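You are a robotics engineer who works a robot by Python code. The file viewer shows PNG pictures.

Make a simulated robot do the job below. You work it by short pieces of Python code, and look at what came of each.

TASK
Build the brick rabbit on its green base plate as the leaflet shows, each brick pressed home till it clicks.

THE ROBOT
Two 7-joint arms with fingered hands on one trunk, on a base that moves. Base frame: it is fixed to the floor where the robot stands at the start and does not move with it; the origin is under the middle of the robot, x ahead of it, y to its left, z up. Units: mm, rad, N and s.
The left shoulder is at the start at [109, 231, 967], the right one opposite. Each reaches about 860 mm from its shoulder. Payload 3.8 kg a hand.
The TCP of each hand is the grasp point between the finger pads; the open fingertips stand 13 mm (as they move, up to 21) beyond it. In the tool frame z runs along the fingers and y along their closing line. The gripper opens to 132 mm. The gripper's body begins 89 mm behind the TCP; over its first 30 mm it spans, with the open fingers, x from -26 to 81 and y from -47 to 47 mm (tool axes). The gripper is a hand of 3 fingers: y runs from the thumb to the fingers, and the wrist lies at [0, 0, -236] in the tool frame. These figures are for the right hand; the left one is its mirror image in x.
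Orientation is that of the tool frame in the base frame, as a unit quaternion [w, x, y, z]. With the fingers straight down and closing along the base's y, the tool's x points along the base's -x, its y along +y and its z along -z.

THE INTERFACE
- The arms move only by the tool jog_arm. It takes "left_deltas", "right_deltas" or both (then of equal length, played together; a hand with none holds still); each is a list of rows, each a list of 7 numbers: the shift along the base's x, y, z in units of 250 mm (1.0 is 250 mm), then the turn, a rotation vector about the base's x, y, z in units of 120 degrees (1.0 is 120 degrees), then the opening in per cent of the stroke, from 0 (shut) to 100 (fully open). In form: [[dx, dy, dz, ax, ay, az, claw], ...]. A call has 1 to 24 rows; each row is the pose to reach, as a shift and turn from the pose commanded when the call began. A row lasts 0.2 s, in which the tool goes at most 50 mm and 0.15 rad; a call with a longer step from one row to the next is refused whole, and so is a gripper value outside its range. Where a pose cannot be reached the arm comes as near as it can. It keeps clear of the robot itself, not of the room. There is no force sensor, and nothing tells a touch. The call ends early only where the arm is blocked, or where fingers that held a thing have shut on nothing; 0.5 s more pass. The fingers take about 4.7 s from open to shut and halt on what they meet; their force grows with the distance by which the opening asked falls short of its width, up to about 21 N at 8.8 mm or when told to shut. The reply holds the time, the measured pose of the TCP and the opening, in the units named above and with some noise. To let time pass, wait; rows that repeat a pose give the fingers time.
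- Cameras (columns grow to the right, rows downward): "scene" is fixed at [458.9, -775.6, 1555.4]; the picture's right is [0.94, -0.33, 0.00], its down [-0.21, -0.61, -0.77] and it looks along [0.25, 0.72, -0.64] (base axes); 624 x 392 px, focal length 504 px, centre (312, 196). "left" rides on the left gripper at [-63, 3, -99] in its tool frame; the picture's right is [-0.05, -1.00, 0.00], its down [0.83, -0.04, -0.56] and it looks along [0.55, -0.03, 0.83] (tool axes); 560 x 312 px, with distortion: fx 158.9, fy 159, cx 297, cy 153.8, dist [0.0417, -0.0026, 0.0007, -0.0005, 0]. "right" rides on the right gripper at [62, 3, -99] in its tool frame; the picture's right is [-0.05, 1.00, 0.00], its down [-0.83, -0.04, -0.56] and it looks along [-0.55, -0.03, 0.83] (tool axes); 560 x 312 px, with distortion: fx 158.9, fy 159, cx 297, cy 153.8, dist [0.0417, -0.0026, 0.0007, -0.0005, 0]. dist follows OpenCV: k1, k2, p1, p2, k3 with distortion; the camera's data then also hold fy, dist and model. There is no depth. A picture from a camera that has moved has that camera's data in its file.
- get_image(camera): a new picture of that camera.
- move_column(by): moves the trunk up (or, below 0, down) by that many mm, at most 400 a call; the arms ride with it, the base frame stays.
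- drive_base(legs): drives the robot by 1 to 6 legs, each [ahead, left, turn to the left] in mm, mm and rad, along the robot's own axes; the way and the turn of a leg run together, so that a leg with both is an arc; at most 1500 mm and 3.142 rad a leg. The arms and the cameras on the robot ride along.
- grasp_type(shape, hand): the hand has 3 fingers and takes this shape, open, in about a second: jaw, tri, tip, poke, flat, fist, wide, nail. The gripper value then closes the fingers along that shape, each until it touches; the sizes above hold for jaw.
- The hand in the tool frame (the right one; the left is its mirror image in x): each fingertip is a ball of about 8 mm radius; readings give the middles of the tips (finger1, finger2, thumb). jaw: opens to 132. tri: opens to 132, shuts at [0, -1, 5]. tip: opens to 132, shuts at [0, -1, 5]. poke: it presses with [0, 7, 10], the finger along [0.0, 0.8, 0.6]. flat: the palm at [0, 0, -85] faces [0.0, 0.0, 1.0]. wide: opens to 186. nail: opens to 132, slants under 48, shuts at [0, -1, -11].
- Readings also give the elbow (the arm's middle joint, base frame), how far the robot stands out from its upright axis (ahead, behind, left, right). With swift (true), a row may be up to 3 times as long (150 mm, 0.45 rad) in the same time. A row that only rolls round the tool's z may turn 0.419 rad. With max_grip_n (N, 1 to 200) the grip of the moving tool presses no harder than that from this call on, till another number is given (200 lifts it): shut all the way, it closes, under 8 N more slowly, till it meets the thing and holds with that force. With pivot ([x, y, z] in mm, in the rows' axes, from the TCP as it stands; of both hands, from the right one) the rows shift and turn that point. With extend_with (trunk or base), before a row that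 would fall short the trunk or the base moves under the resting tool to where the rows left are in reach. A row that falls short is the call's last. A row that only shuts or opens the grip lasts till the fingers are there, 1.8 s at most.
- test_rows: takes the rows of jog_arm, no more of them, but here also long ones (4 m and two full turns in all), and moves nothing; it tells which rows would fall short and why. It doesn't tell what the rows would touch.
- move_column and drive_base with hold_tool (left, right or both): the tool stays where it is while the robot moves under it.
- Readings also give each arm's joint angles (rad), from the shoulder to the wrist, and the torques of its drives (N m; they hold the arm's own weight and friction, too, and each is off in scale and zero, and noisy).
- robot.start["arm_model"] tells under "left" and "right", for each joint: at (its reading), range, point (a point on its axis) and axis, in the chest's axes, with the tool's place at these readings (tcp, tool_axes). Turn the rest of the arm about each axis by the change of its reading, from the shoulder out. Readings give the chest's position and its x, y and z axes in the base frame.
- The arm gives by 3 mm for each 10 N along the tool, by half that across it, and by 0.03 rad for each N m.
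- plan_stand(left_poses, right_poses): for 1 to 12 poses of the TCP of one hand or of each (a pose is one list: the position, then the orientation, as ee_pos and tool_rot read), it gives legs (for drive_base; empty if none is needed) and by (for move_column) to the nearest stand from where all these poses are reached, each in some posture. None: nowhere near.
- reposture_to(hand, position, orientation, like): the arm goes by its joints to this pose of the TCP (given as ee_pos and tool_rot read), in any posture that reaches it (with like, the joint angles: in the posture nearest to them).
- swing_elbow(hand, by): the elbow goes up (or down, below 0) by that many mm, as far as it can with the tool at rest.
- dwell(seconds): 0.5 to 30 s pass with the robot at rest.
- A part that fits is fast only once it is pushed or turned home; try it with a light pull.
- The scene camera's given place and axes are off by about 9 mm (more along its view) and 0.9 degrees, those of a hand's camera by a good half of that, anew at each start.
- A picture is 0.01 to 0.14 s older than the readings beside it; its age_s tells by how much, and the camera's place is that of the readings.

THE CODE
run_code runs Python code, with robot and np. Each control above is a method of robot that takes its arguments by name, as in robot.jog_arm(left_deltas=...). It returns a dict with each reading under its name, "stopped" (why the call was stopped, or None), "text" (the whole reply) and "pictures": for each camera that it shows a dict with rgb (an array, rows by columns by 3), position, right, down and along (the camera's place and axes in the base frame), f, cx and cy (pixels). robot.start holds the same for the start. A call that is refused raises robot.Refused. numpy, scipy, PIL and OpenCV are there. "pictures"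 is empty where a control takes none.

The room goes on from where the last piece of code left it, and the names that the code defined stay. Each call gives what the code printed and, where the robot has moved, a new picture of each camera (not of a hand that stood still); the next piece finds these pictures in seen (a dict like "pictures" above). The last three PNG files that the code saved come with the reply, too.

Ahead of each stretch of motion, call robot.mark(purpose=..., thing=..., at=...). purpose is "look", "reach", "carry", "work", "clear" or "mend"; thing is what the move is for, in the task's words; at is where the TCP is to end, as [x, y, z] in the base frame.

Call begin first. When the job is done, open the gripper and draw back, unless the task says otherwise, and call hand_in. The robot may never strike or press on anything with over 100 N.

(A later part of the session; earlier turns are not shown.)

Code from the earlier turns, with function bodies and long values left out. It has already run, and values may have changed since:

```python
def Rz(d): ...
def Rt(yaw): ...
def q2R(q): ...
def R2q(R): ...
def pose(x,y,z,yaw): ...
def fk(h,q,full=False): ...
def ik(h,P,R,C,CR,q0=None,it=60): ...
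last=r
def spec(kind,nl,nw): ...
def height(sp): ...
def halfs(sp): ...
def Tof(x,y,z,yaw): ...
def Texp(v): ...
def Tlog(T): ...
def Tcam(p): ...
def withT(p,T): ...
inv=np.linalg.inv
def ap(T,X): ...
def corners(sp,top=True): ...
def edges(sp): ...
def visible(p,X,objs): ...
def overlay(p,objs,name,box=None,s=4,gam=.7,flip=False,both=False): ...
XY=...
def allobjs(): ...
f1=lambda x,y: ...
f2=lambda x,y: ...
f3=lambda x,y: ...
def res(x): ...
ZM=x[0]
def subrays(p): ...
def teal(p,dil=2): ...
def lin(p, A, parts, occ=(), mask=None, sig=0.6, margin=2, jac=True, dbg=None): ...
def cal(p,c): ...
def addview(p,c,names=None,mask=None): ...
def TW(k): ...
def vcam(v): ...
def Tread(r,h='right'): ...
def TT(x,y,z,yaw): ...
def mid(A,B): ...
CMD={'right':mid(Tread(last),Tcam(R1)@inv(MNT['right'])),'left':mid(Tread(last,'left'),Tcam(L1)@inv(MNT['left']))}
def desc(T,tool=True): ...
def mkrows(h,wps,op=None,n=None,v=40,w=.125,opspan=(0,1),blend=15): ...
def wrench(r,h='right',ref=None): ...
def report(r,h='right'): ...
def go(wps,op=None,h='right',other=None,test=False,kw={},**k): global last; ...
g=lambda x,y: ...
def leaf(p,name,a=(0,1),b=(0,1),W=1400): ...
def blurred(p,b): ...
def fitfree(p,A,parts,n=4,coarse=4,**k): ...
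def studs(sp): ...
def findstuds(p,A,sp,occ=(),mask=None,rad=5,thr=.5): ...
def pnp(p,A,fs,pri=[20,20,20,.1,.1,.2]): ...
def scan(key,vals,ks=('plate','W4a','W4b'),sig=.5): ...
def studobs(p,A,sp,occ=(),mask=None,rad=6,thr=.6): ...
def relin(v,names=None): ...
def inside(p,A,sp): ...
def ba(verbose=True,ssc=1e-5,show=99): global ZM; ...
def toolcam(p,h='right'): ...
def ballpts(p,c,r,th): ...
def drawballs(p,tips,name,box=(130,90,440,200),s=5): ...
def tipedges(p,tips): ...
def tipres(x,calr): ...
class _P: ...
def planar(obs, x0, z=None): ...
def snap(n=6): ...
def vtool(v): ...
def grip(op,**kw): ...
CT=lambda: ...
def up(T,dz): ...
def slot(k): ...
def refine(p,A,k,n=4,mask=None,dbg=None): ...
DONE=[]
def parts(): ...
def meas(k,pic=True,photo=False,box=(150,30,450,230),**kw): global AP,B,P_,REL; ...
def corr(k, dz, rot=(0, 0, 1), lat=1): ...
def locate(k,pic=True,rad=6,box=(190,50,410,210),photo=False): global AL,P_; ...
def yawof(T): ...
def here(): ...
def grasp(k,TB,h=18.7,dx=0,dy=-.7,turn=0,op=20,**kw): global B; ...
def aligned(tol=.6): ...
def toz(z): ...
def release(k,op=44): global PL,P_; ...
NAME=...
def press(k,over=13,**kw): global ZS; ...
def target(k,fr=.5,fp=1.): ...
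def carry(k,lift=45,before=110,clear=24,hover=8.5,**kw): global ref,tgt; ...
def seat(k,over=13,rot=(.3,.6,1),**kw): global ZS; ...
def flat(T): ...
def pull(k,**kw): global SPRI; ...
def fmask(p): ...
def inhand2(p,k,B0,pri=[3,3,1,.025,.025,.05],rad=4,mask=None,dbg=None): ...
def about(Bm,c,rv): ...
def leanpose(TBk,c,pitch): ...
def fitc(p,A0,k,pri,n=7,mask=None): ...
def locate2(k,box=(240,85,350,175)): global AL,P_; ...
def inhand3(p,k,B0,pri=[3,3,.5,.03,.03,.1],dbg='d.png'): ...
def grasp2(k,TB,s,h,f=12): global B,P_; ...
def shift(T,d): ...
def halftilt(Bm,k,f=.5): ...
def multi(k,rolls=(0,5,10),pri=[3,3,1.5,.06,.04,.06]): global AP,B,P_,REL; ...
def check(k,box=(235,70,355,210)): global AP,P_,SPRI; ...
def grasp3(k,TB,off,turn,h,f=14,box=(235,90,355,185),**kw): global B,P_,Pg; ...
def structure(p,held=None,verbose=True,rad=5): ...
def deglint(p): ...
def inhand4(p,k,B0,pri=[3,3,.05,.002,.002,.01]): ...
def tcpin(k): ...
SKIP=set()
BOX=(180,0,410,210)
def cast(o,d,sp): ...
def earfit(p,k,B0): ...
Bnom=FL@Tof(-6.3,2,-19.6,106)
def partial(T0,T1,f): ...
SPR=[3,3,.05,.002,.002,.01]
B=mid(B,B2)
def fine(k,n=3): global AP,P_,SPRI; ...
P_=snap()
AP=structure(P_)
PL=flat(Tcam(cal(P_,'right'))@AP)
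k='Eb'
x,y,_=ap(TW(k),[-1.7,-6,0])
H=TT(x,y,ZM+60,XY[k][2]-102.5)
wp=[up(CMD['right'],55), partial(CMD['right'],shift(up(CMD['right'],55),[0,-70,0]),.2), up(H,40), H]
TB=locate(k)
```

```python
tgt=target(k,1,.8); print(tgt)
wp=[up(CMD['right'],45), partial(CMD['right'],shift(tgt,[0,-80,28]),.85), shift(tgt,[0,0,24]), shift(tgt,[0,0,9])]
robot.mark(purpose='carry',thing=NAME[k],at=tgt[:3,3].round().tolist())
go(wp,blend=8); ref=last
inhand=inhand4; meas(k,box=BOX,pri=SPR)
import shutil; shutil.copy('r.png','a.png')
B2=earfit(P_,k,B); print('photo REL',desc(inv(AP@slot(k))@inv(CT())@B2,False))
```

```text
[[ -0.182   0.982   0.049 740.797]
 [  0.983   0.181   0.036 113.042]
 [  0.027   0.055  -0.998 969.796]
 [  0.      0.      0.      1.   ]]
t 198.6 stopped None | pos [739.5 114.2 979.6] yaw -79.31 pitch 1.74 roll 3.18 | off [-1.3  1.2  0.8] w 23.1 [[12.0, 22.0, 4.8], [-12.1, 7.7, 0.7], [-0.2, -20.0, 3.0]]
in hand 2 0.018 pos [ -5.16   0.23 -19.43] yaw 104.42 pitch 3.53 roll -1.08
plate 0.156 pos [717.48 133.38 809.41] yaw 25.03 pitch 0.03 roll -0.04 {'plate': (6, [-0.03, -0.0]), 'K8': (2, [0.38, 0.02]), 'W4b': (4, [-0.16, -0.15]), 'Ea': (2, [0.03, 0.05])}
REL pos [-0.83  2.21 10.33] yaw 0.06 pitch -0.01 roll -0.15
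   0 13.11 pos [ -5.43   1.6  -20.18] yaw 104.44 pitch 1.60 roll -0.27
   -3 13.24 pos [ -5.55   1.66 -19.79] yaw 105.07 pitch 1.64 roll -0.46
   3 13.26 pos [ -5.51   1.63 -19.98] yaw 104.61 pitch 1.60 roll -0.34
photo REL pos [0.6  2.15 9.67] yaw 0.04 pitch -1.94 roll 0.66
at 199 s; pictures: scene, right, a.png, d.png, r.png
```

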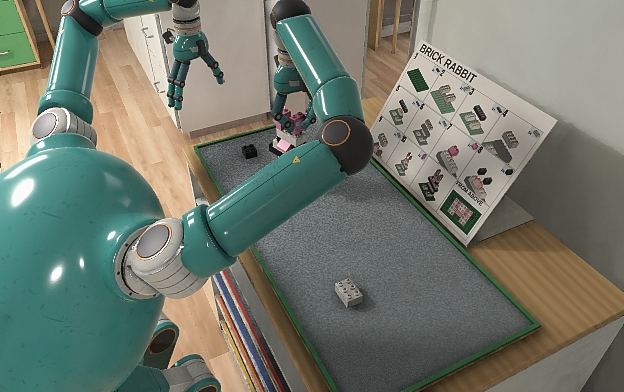

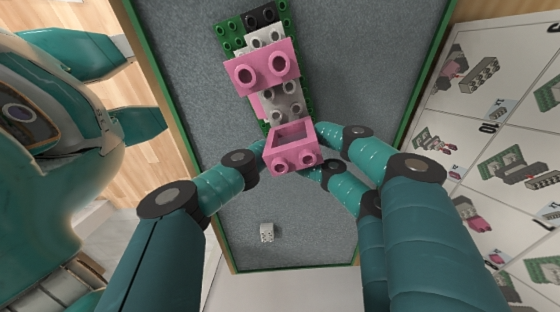

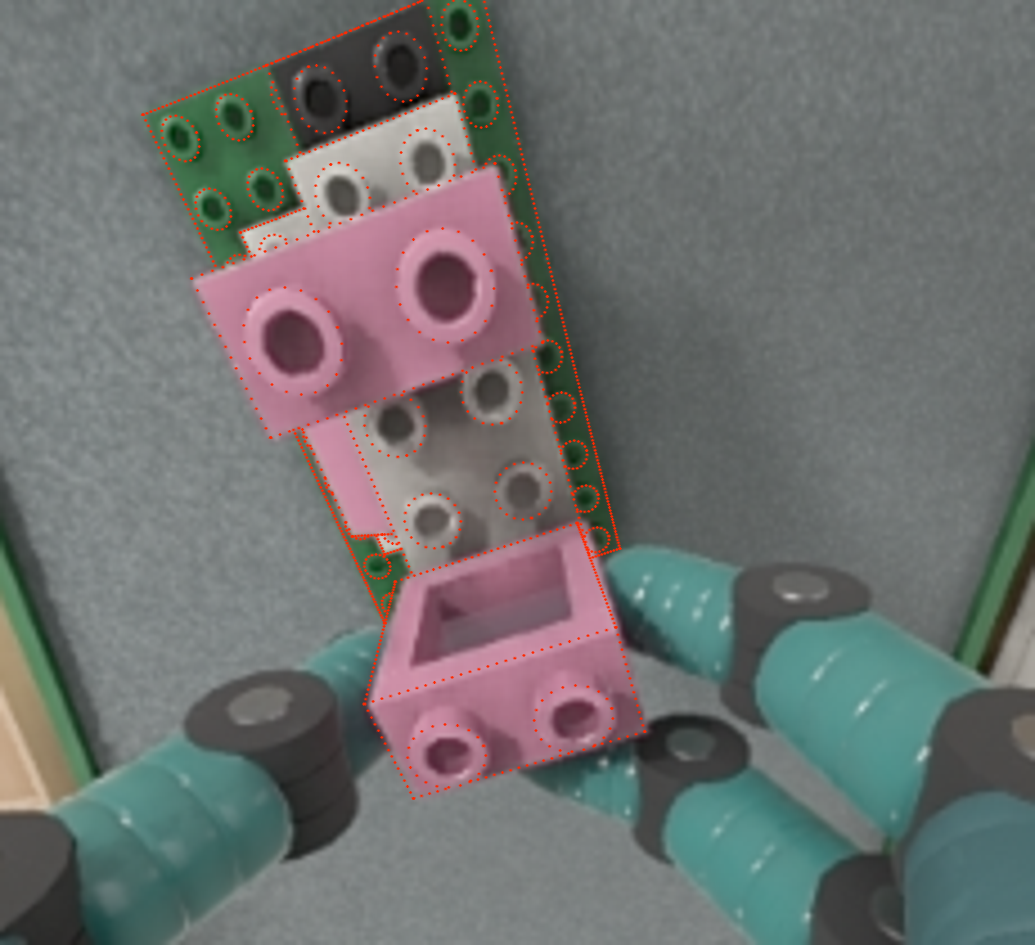

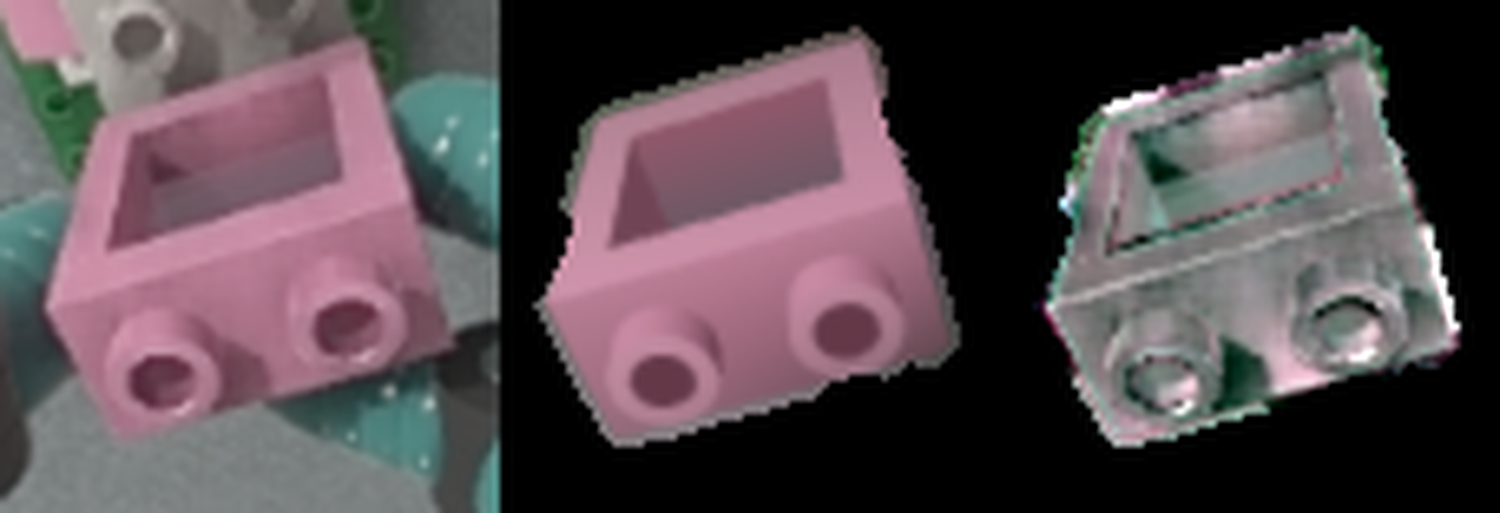

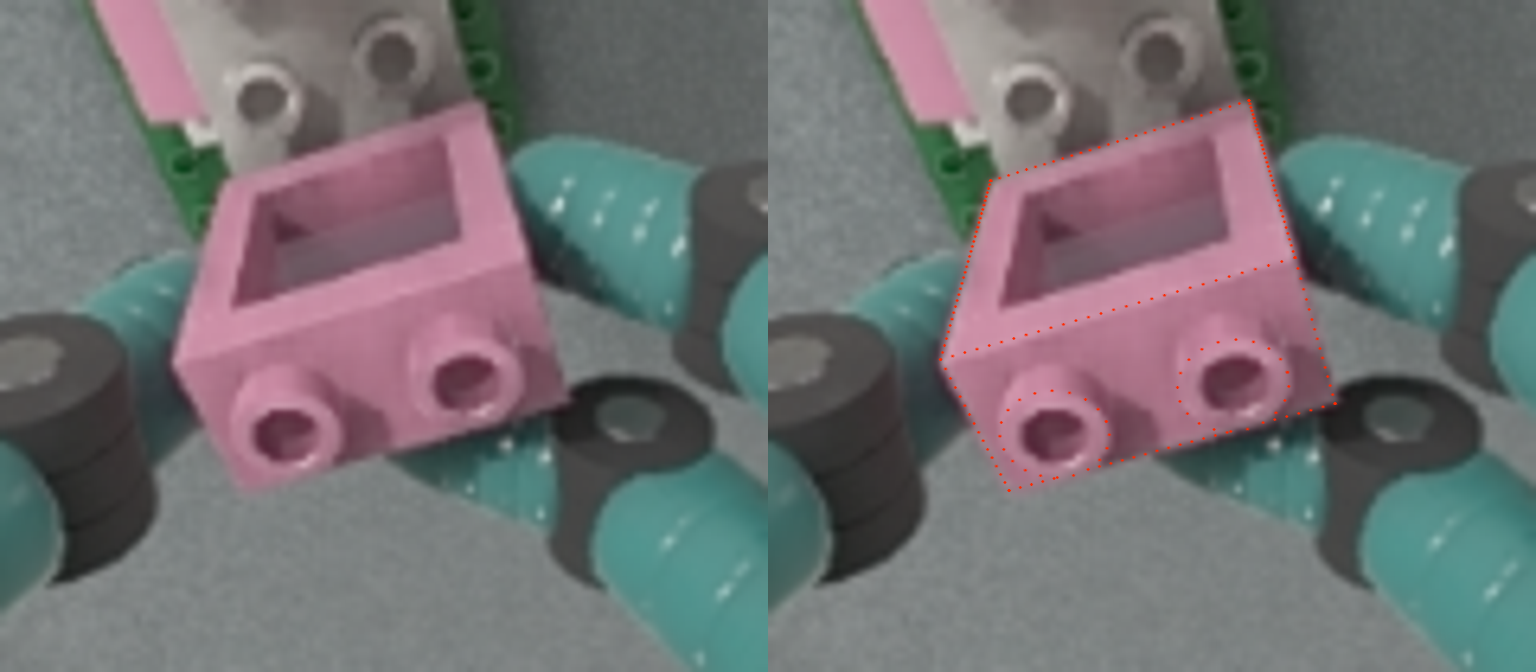

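```python
B=mid(mid(B,B2),B2); REL=inv(AP@slot(k))@inv(CT())@B; print(desc(REL,False))
ZS=CMD['right'][2,3]-REL[2,3]
go(corr(k,4.4-REL[2,3],rot=(0,1,1)),n=2); meas(k,box=BOX,pri=SPR); print(wrench(last,ref=ref))
```

```text
pos [0.24 2.16 9.84] yaw 0.05 pitch -1.46 roll 0.45
t 199.3 stopped None | pos [740.6 113.8 974.6] yaw -79.43 pitch 1.30 roll 1.75 | off [-1.3  2.6  1.2] w 23.1 [[12.0, 22.0, 4.8], [-12.1, 7.7, 0.7], [-0.2, -20.0, 3.0]]
in hand 2 0.147 pos [ -5.5    1.12 -19.99] yaw 104.74 pitch 2.10 roll -0.46
plate 0.12 pos [717.17 133.49 809.77] yaw 25.02 pitch 0.06 roll -0.06 {'plate': (14, [-0.07, 0.02]), 'K8': (2, [0.27, 0.09]), 'W4b': (4, [-0.0, -0.07]), 'Ea': (2, [-0.13, 0.05])}
REL pos [0.33 0.68 4.8 ] yaw 0.33 pitch -0.01 roll 0.45
[-1.107 -0.677 -0.357  0.089 -0.129 -0.009]
at 199 s; pictures: scene, right, r.png
```

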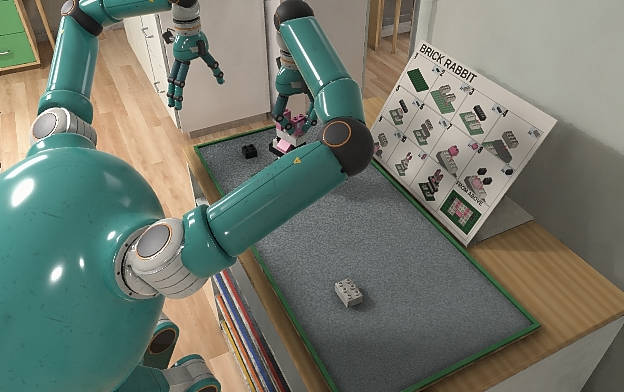

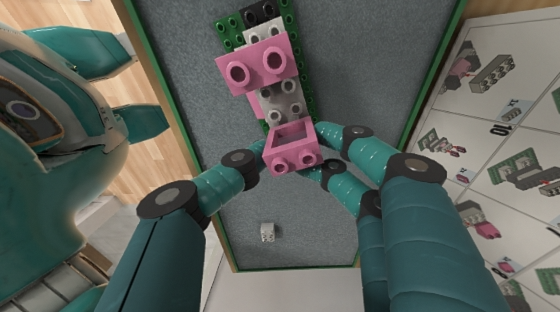

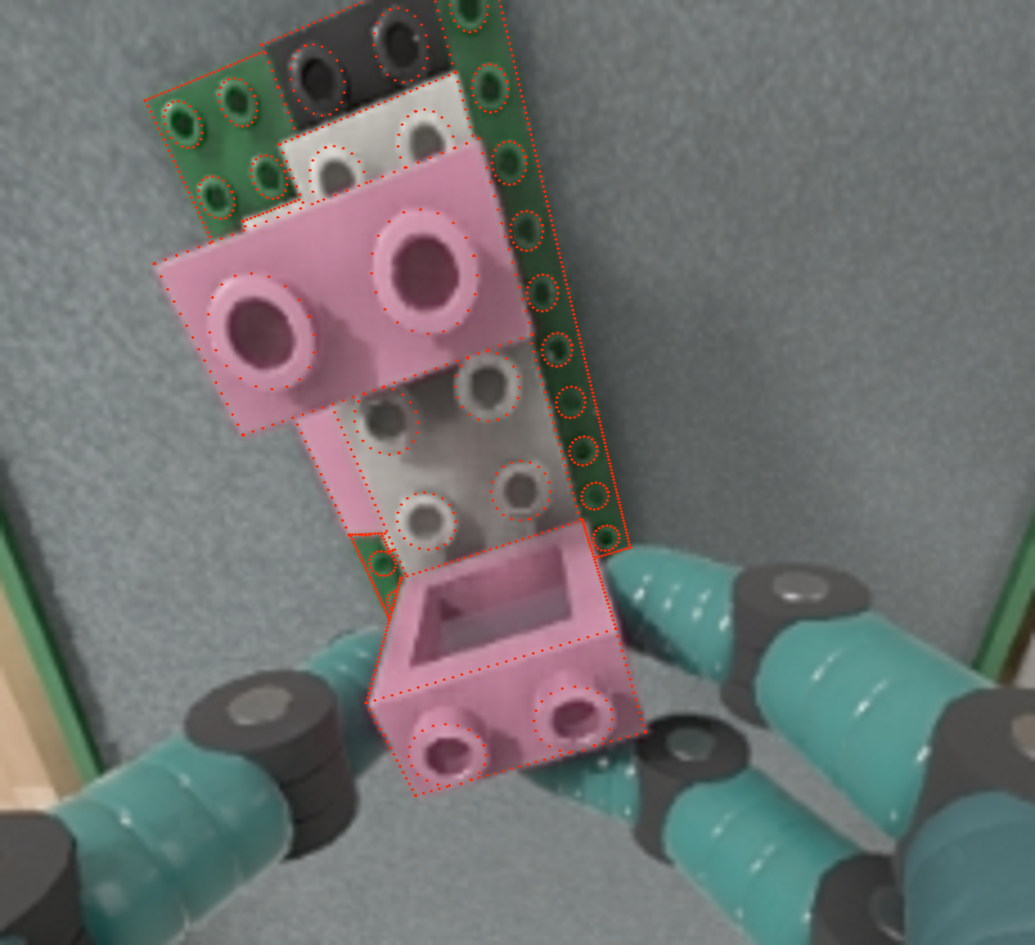

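```python
robot.mark(purpose='work',thing='press home the '+NAME[k],at=tgt[:3,3].round().tolist())
go([corr(k,-1.2,rot=(0,0,0),lat=.8),corr(k,-4.5,rot=(0,0,0),lat=.8)],n=3,blend=0); meas(k,box=BOX,pri=SPR); print(wrench(last,ref=ref), CMD['right'][2,3], ZS)
```

```text
t 200.4 stopped None | pos [742.5 112.8 972.8] yaw -79.59 pitch 1.31 roll 1.75 | off [0.6 2.2 3.9] w 23.5 [[12.0, 22.0, 4.8], [-12.1, 7.7, 0.7], [-0.2, -19.1, 3.1]]
in hand 2 0.232 pos [ -4.57   1.97 -19.99] yaw 105.06 pitch 2.12 roll -0.45
plate 0.154 pos [717.88 133.97 809.66] yaw 24.92 pitch -0.01 roll -0.05 {'plate': (14, [-0.01, 0.0]), 'K8': (1, [0.36, 0.14]), 'W4b': (4, [-0.02, -0.01]), 'Ea': (2, [-0.08, 0.02])}
REL pos [ 0.81 -1.85  3.14] yaw 0.61 pitch 0.12 roll 0.34
[-2.112 -0.715 -6.791 -0.107 -0.185  0.011] 968.9498313949202 968.9605506171551
at 200 s; pictures: scene, r.png
```

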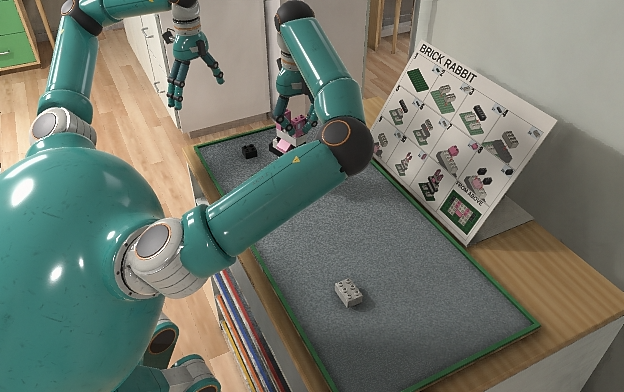

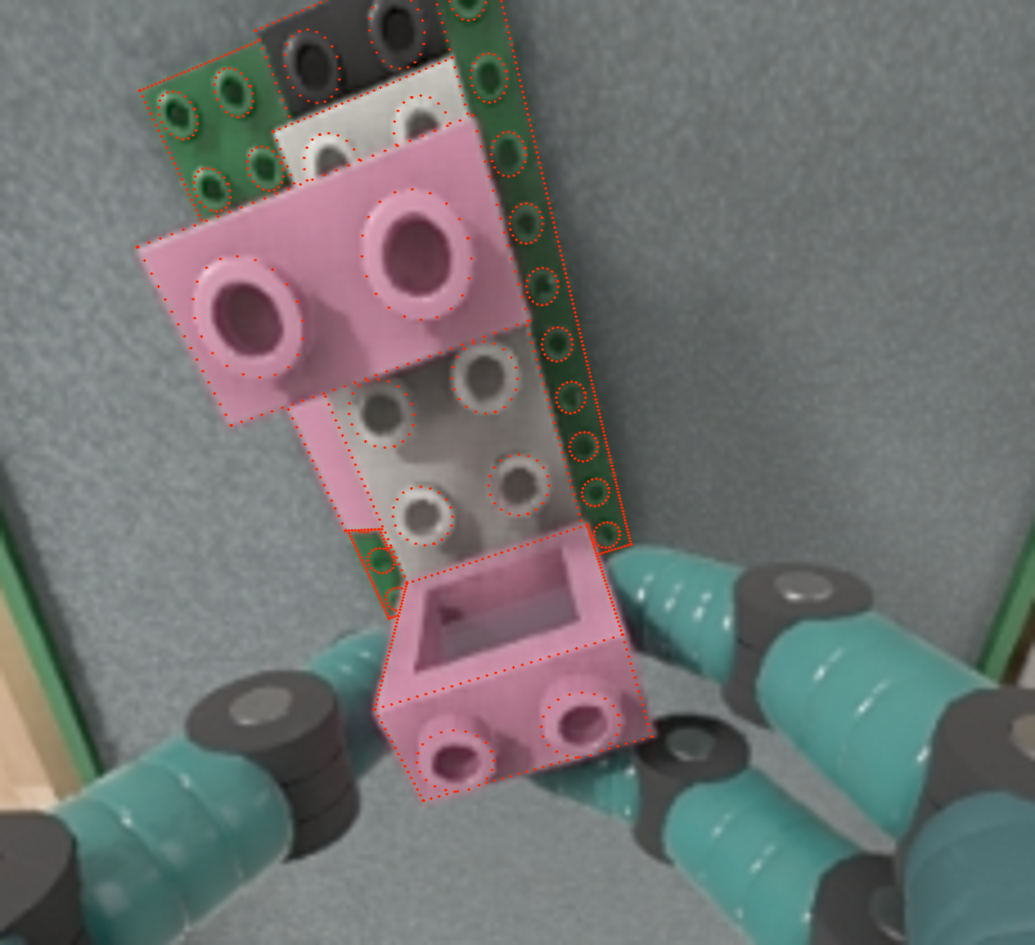

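```python
B2=earfit(P_,k,B); print('photo REL',desc(inv(AP@slot(k))@inv(CT())@B2,False))
print('tips in slot frame',ap(inv(AP@slot(k))@inv(CT()),last['right_fingertips']).round(1))
```

```text
0 13.27 pos [ -5.66   1.71 -18.93] yaw 104.83 pitch 2.58 roll 0.32
   -3 13.34 pos [ -5.73   1.79 -18.82] yaw 105.15 pitch 2.50 roll 0.31
   3 13.62 pos [ -5.97   1.81 -18.65] yaw 104.71 pitch 2.40 roll 0.49
photo REL pos [ 0.79 -0.75  4.22] yaw 0.38 pitch 0.59 roll 1.12
tips in slot frame [[ 21.5   0.1  19.1]
 [  1.5 -19.7  22.2]
 [-21.4  -1.4  19.3]]
at 200 s; pictures: d.png, r.png
```

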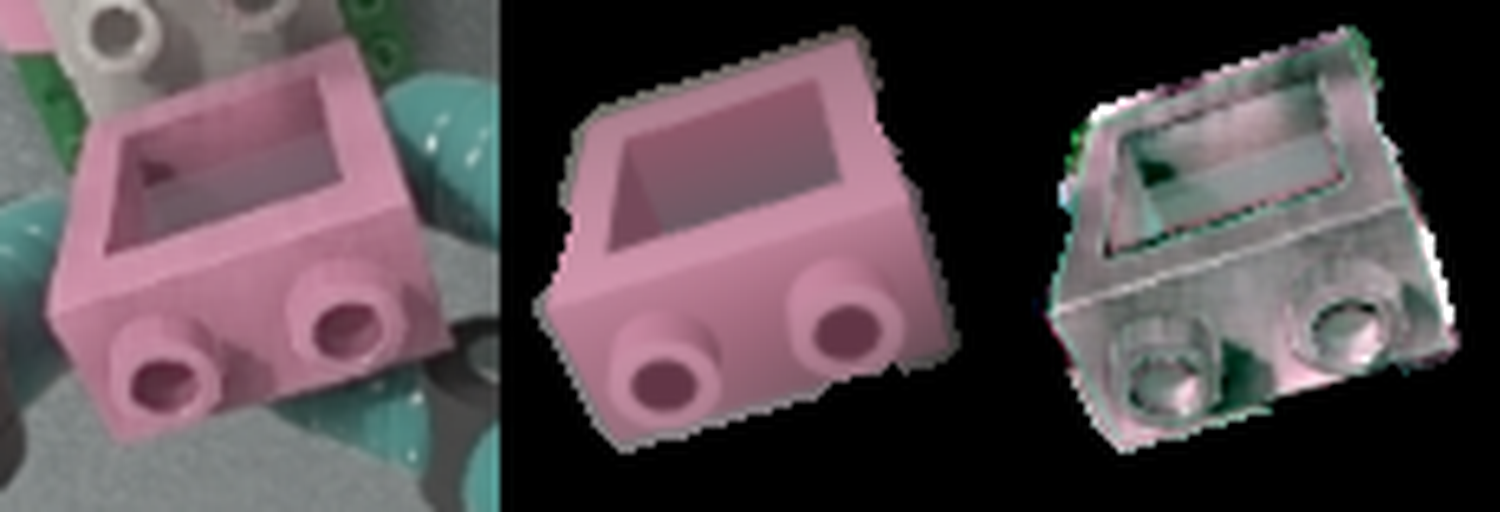

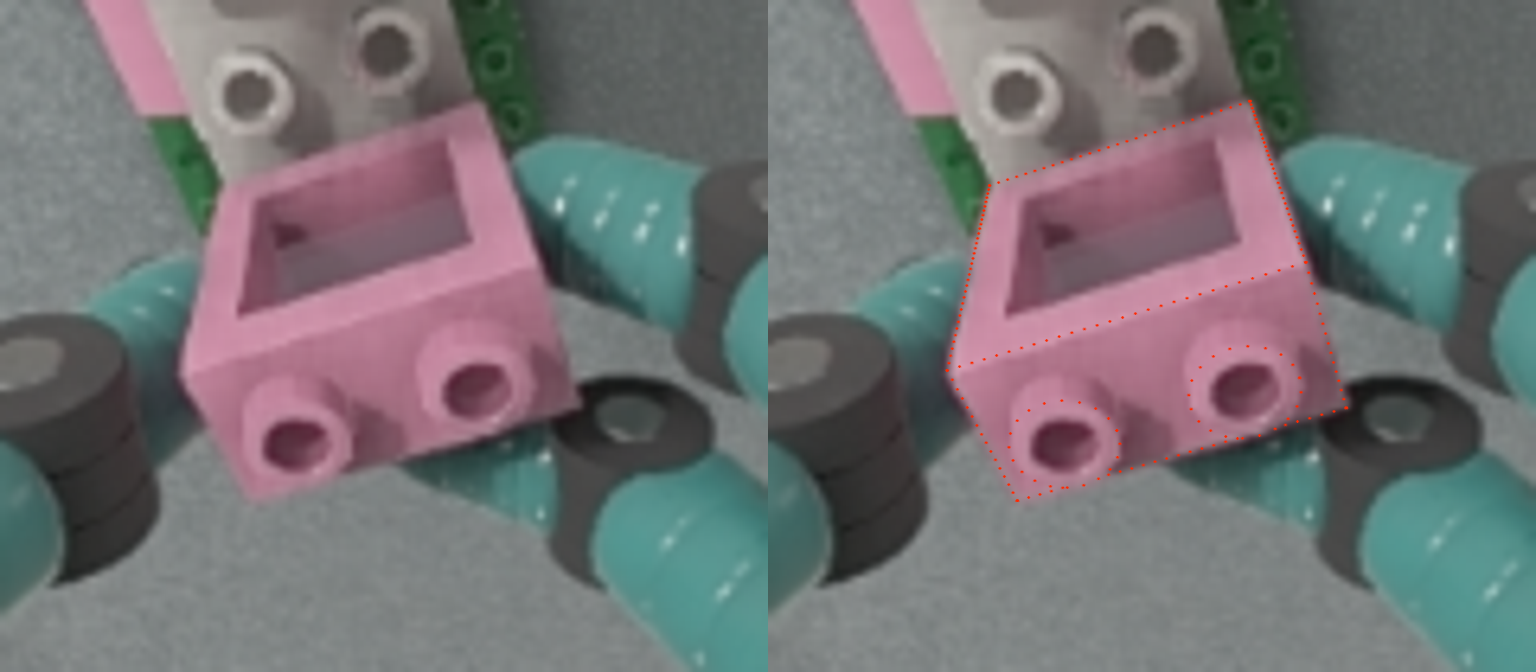

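```python
B=mid(B,B2)
go(shift(CMD['right'],[-.7,.6,3.0]),n=2); meas(k,pic=False,pri=SPR); print(wrench(last,ref=ref), CMD['right'][2,3], ZS)
B2=earfit(P_,k,B); print('photo REL',desc(inv(AP@slot(k))@inv(CT())@B2,False))
print('tips in slot frame',ap(inv(AP@slot(k))@inv(CT()),last['right_fingertips']).round(1))
```

```text
t 201.3 stopped None | pos [740.3 112.9 972.6] yaw -79.44 pitch 1.08 roll 1.48 | off [-0.7  2.1  0.7] w 23.5 [[12.0, 22.0, 4.8], [-12.1, 7.7, 0.7], [-0.1, -18.3, 3.5]]
in hand 2 0.029 pos [ -5.29   1.08 -19.44] yaw 104.79 pitch 2.34 roll -0.07
plate 0.093 pos [716.77 133.87 809.15] yaw 24.99 pitch 0.03 roll -0.04 {'plate': (14, [-0.03, -0.03]), 'K8': (1, [0.31, 0.0]), 'W4b': (4, [-0.01, -0.07]), 'Ea': (2, [-0.01, 0.07])}
REL pos [-0.75 -0.78  3.01] yaw 0.36 pitch 0.53 roll 0.60
[-1.515 -0.704 -0.654 -0.056 -0.114  0.005] 971.9498313949202 968.9605506171551
   0 13.64 pos [ -6.06   1.71 -19.2 ] yaw 104.60 pitch 1.57 roll 0.75
   -3 13.53 pos [ -5.8    1.64 -19.41] yaw 104.44 pitch 1.70 roll 0.58
   3 13.63 pos [ -6.06   1.7  -19.22] yaw 104.58 pitch 1.58 roll 0.77
photo REL pos [-0.09 -0.43  3.06] yaw 0.01 pitch -0.11 roll 1.26
tips in slot frame [[ 20.7   0.3  18.3]
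 [  0.7 -19.5  21.6]
 [-21.4  -1.3  18.3]]
at 201 s; pictures: scene, d.png, r.png
```

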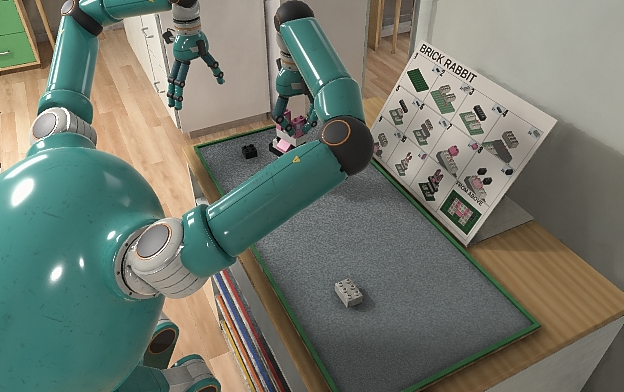

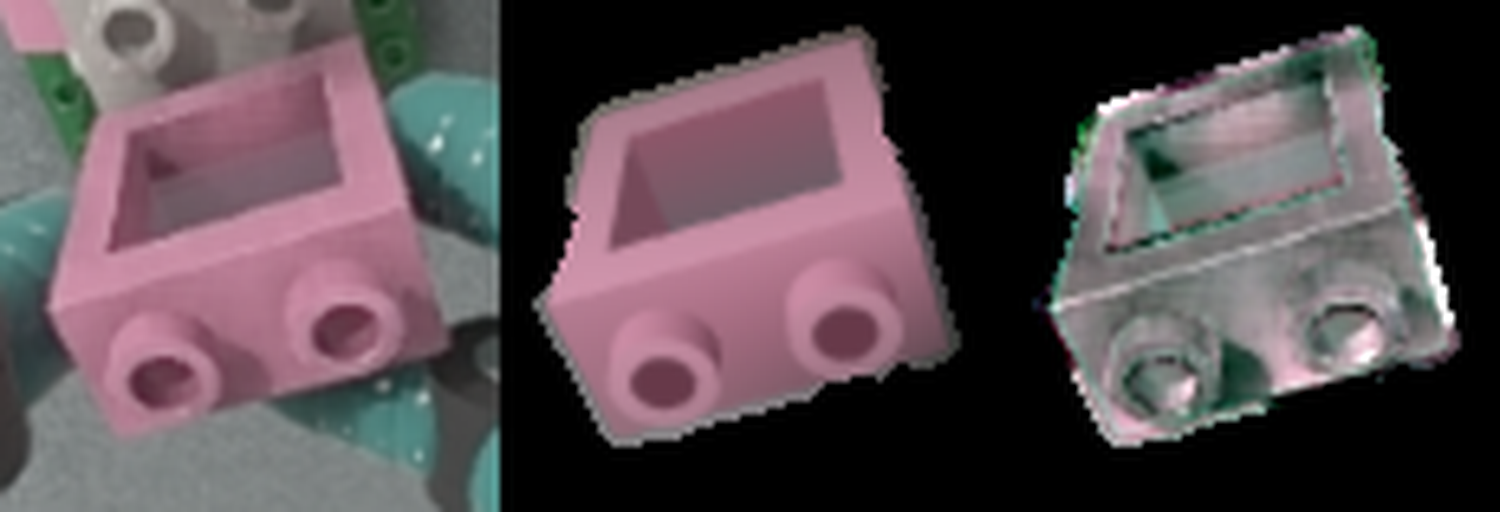

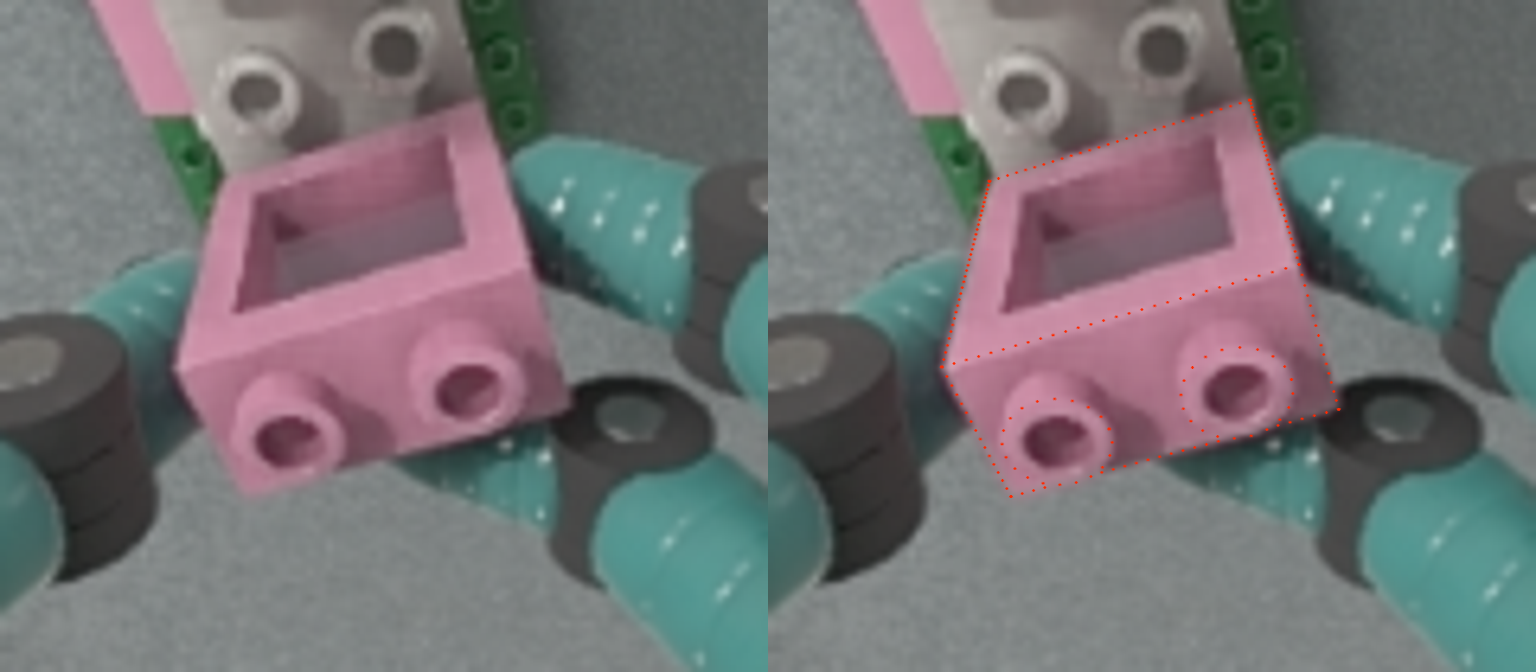

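```python
B=mid(B,B2)
go(shift(CMD['right'],[0,.6,-6]),n=3); print(wrench(last,ref=ref), CMD['right'][2,3], ZS)
def look():
    global B
    meas(k,pic=False,pri=SPR)
    A,r=fitc(P_,inv(CT())@B,k,[3,3,2,.08,.08,.1],n=14,mask=fmask(P_)); print('photo',r,desc(inv(AP@slot(k))@A,False))
    print('tips in slot frame',ap(inv(AP@slot(k))@inv(CT()),last['right_fingertips']).round(1).tolist())
    SKIP.add(k); check(k,(235,80,355,200))
look()
```

```text
t 202.2 stopped None | pos [741.6 111.9 969.4] yaw -79.43 pitch 1.22 roll 1.82 | off [0.8 0.5 3.5] w 23.5 [[12.0, 22.0, 4.8], [-12.1, 7.7, 0.7], [0.2, -18.7, 3.0]]
[-2.586 -0.868 -5.923  0.138 -0.091 -0.016] 965.9498313949202 968.9605506171551
in hand 2 0.121 pos [ -5.75   0.94 -19.4 ] yaw 104.64 pitch 2.02 roll 0.25
plate 0.133 pos [717.9  132.68 809.66] yaw 25.00 pitch -0.04 roll -0.01 {'plate': (11, [-0.03, 0.01]), 'K8': (1, [0.38, 0.18]), 'W4b': (4, [-0.02, -0.15]), 'Ea': (2, [-0.03, 0.11])}
REL pos [-0.96  0.2  -0.32] yaw 0.21 pitch 0.00 roll 0.98
photo 13.684596999267256 pos [-0.24 -0.59  0.04] yaw 0.09 pitch -0.61 roll -0.17
tips in slot frame [[20.5, 0.8, 15.1], [0.5, -19.0, 18.2], [-21.9, -0.5, 15.3]]
plate 0.139 pos [717.91 132.68 809.65] yaw 25.00 pitch -0.04 roll -0.01 {'plate': (11, [-0.04, 0.01]), 'K8': (1, [0.38, 0.18]), 'W4b': (4, [-0.02, -0.15]), 'Ea': (2, [-0.02, 0.11]), 'Eb': (2, [-1.39, 0.88])}
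structure rose -0.09
at 202 s; pictures: scene, right, a.png
```

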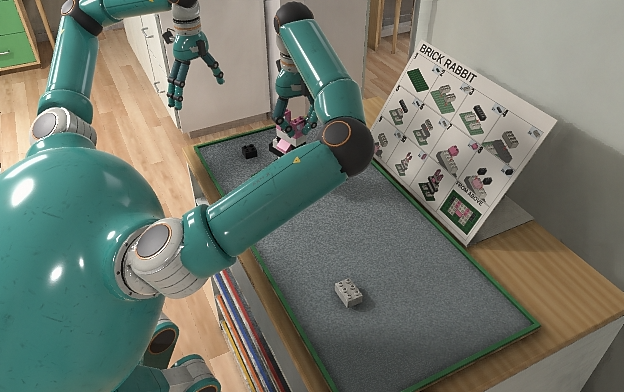

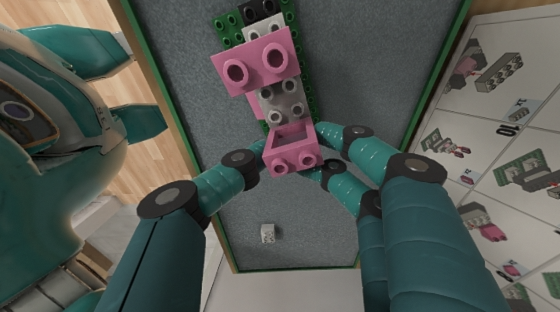

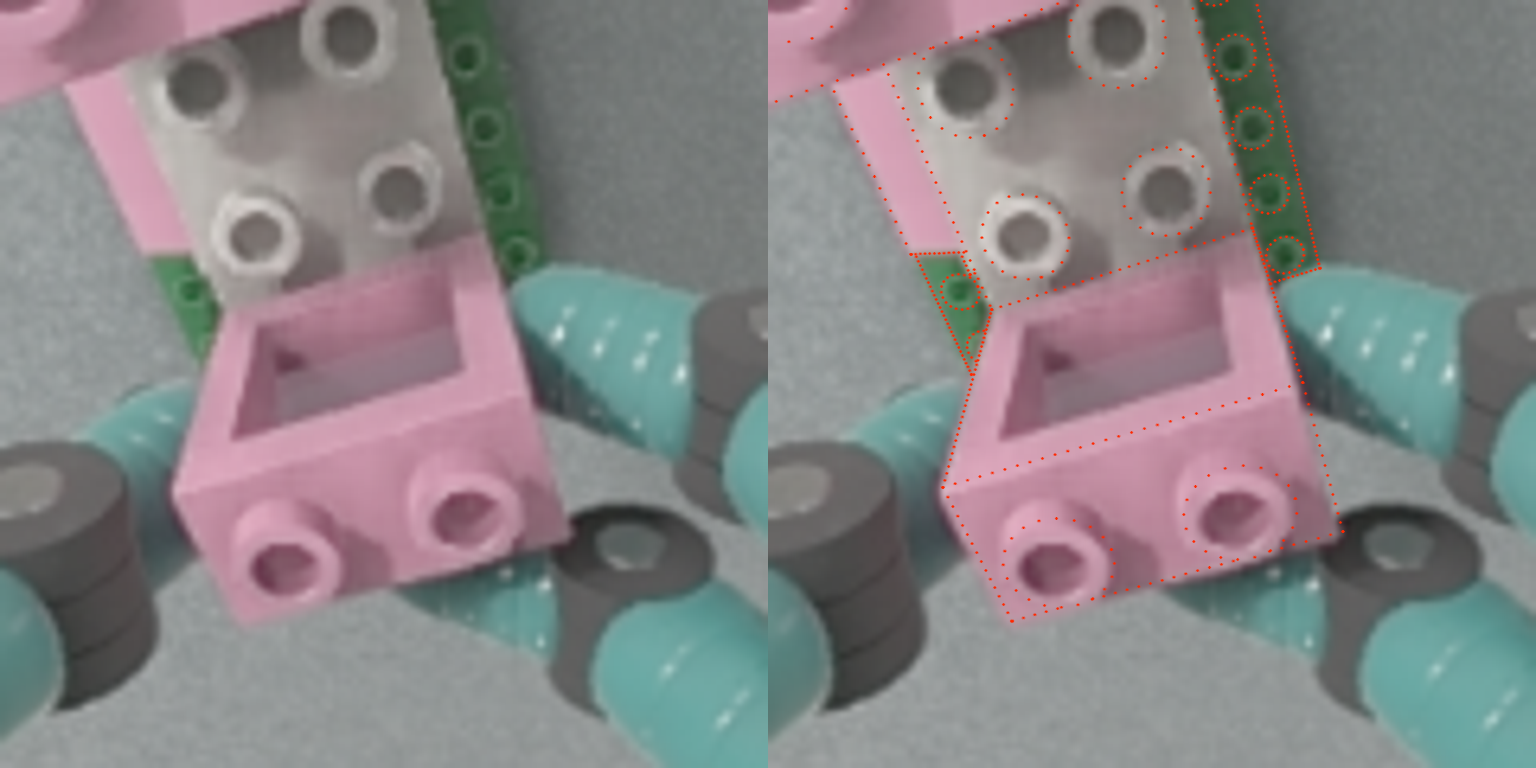

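```python
go(shift(CMD['right'],[.8,0,-7]),n=3); print(wrench(last,ref=ref), CMD['right'][2,3], ZS); look()
```

```text
t 202.8 stopped None | pos [740.3 113.6 967.9] yaw -79.34 pitch 1.45 roll 1.93 | off [-1.2  1.9  9. ] w 24.1 [[12.0, 22.0, 4.8], [-12.1, 7.7, 0.7], [0.2, -18.7, 3.0]]
[ -1.809   0.938 -13.847   0.159  -0.321  -0.029] 958.9498313949202 968.9605506171551
in hand 2 0.247 pos [ -4.99   1.48 -19.41] yaw 104.68 pitch 2.03 roll 0.26
plate 0.119 pos [718.07 134.33 809.07] yaw 24.94 pitch 0.02 roll 0.01 {'plate': (11, [-0.03, -0.01]), 'K8': (1, [0.36, 0.19]), 'W4b': (4, [-0.02, -0.31]), 'Ea': (2, [-0.01, 0.2])}
REL pos [-0.56 -0.46 -1.59] yaw 0.35 pitch -0.21 roll 1.18
photo 13.997029196264297 pos [-0.11 -0.66  0.14] yaw 0.06 pitch -0.11 roll -0.50
tips in slot frame [[20.5, 1.0, 13.9], [0.5, -18.9, 16.9], [-21.9, -0.4, 14.0]]
plate 0.129 pos [718.05 134.33 808.99] yaw 24.94 pitch 0.02 roll 0.02 {'plate': (11, [-0.04, -0.01]), 'K8': (1, [0.35, 0.17]), 'W4b': (4, [-0.0, -0.28]), 'Ea': (2, [-0.03, 0.19]), 'Eb': (2, [-0.53, 0.6])}
structure rose -0.77
at 203 s; pictures: scene, a.png
```

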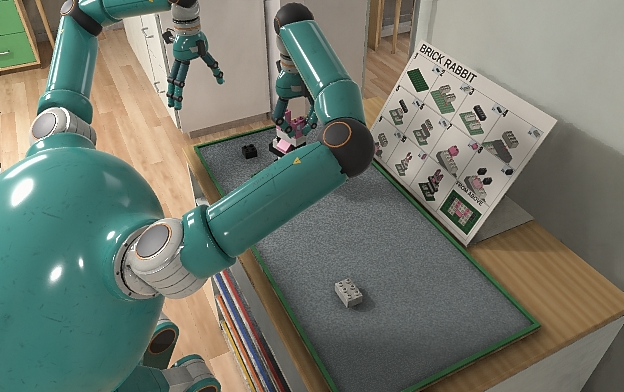

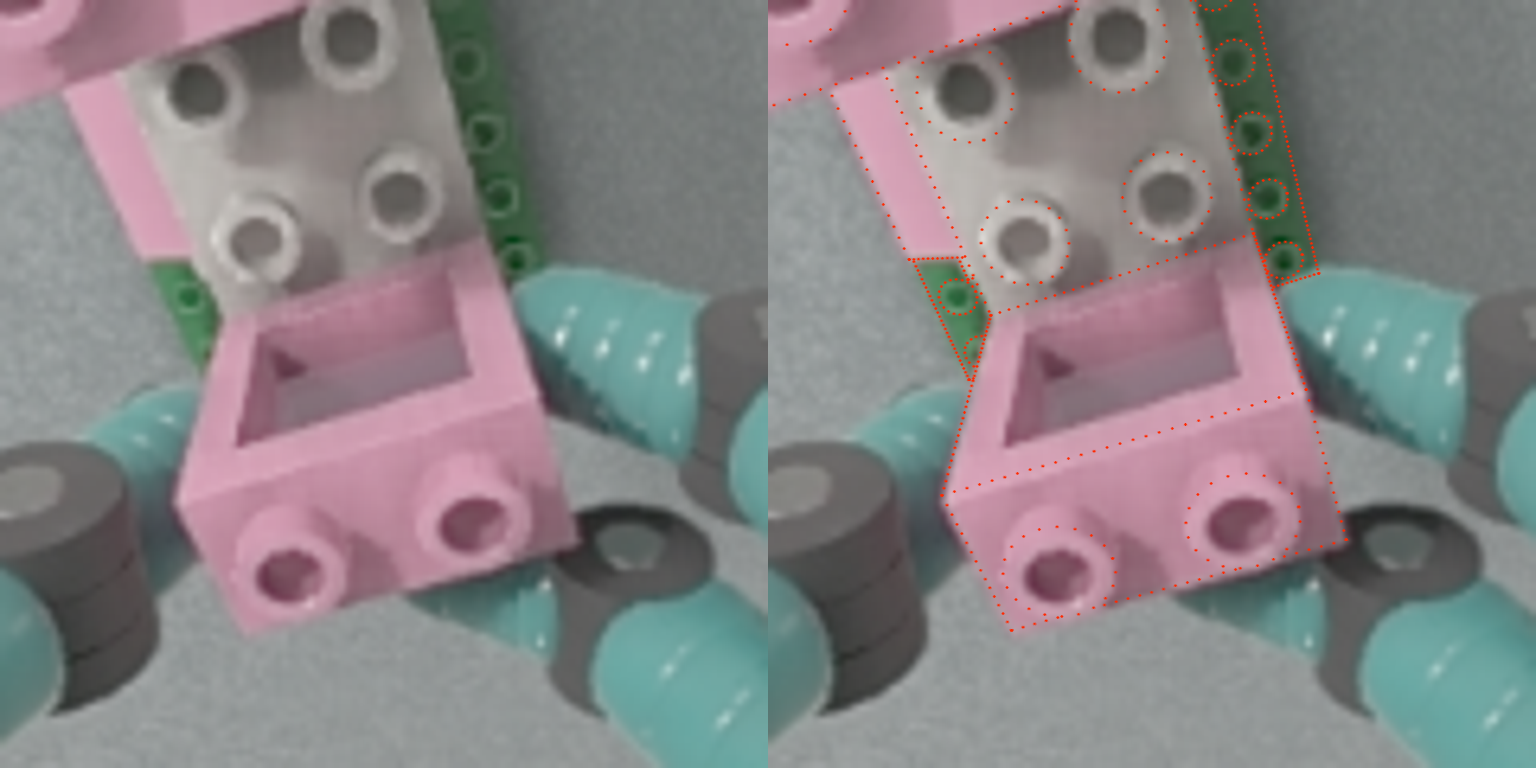

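```python
go(shift(CMD['right'],[.3,0,-2.5]),n=1); print(wrench(last,ref=ref), CMD['right'][2,3], ZS); look(); fine(k,1)
```

```text
t 203.3 stopped None | pos [740.  113.1 966.9] yaw -79.26 pitch 1.70 roll 1.87 | off [-1.8  1.3 10.5] w 24.2 [[12.0, 22.2, 4.4], [-12.1, 7.7, 0.7], [0.2, -18.7, 3.0]]
[ -1.798   1.72  -17.665   0.106  -0.344  -0.024] 956.4498313949202 968.9605506171551
in hand 2 0.411 pos [ -4.27   1.59 -19.41] yaw 104.87 pitch 2.05 roll 0.26
plate 0.134 pos [716.11 133.75 809.71] yaw 25.12 pitch 0.12 roll 0.04 {'plate': (11, [-0.05, -0.01]), 'K8': (1, [0.4, 0.13]), 'W4b': (4, [0.03, -0.17]), 'Ea': (2, [-0.03, 0.12])}
REL pos [-0.75 -1.06 -2.62] yaw 0.45 pitch -0.32 roll 1.30
photo 14.152356841340415 pos [-0.   -0.34  0.4 ] yaw 0.30 pitch -0.33 roll -0.28
tips in slot frame [[20.5, 1.0, 13.3], [0.3, -18.8, 15.8], [-22.1, -0.2, 12.9]]
plate 0.13 pos [716.09 133.75 809.7 ] yaw 25.12 pitch 0.13 roll 0.05 {'plate': (11, [-0.04, -0.02]), 'K8': (1, [0.4, 0.13]), 'W4b': (4, [0.03, -0.17]), 'Ea': (2, [-0.07, 0.12]), 'Eb': (2, [-0.75, 0.52])}
structure rose -0.11
plate 0.13 pos [716.09 133.75 809.7 ] yaw 25.12 pitch 0.13 roll 0.05 {'plate': (11, [-0.04, -0.02]), 'K8': (1, [0.41, 0.12]), 'W4b': (4, [0.03, -0.17]), 'Ea': (2, [-0.07, 0.12]), 'Eb': (2, [-0.75, 0.52])}
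plate 0.147 pos [716.1  133.73 809.87] yaw 25.04 pitch 0.10 roll 0.03 {'plate': (11, [-0.04, -0.05]), 'K8': (1, [0.39, 0.14]), 'W4b': (4, [0.11, -0.3]), 'Ea': (2, [0.15, 0.02]), 'Eb': (2, [-0.54, 0.25])}
at 203 s; pictures: scene, a.png
```

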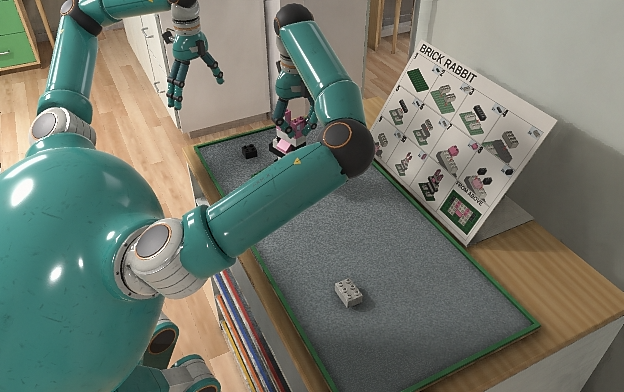

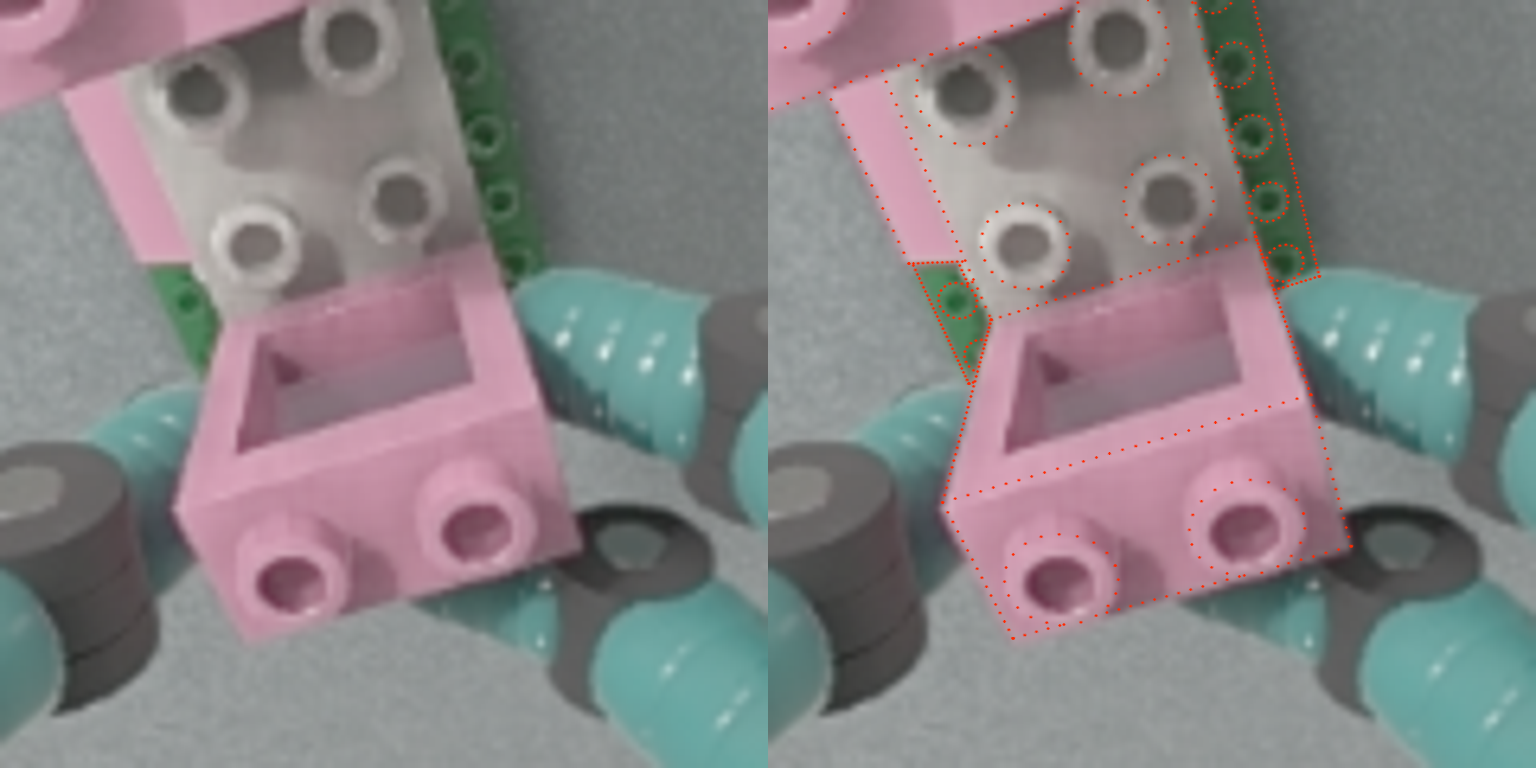

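```python
robot.mark(purpose='work',thing='light pull on the '+NAME[k],at=tgt[:3,3].round().tolist())
go(shift(toz(970.8),[-1.3,0,0]),n=3); print(wrench(last,ref=ref)); check(k,(235,80,355,200)); fine(k,1)
```

```text
t 204.2 stopped None | pos [740.8 111.7 970.9] yaw -79.43 pitch 1.07 roll 1.65 | off [0.2 0.4 0.1] w 23.3 [[12.0, 22.2, 4.4], [-12.1, 7.7, 0.7], [-0.2, -19.9, 3.6]]
[-0.75  -0.397  1.631 -0.076 -0.109  0.049]
plate 0.123 pos [718.   130.35 811.48] yaw 25.13 pitch -0.02 roll -1.02 {'plate': (11, [0.05, -0.02]), 'K8': (1, [0.45, -0.03]), 'W4b': (4, [0.07, -0.08]), 'Ea': (2, [-0.05, 0.13]), 'Eb': (2, [-0.63, 0.38])}
structure rose 2.14
plate 0.132 pos [718.   130.34 811.47] yaw 25.13 pitch -0.01 roll -1.02 {'plate': (11, [0.05, -0.02]), 'K8': (1, [0.46, -0.04]), 'W4b': (4, [0.08, -0.08]), 'Ea': (2, [-0.06, 0.13]), 'Eb': (2, [-0.63, 0.4])}
plate 0.143 pos [717.99 130.34 811.59] yaw 25.03 pitch -0.03 roll -1.03 {'plate': (11, [0.03, 0.02]), 'K8': (1, [0.45, 0.06]), 'W4b': (4, [0.14, -0.16]), 'Ea': (2, [0.07, 0.07]), 'Eb': (2, [-0.43, 0.2])}
at 204 s; pictures: scene, right, a.png
```

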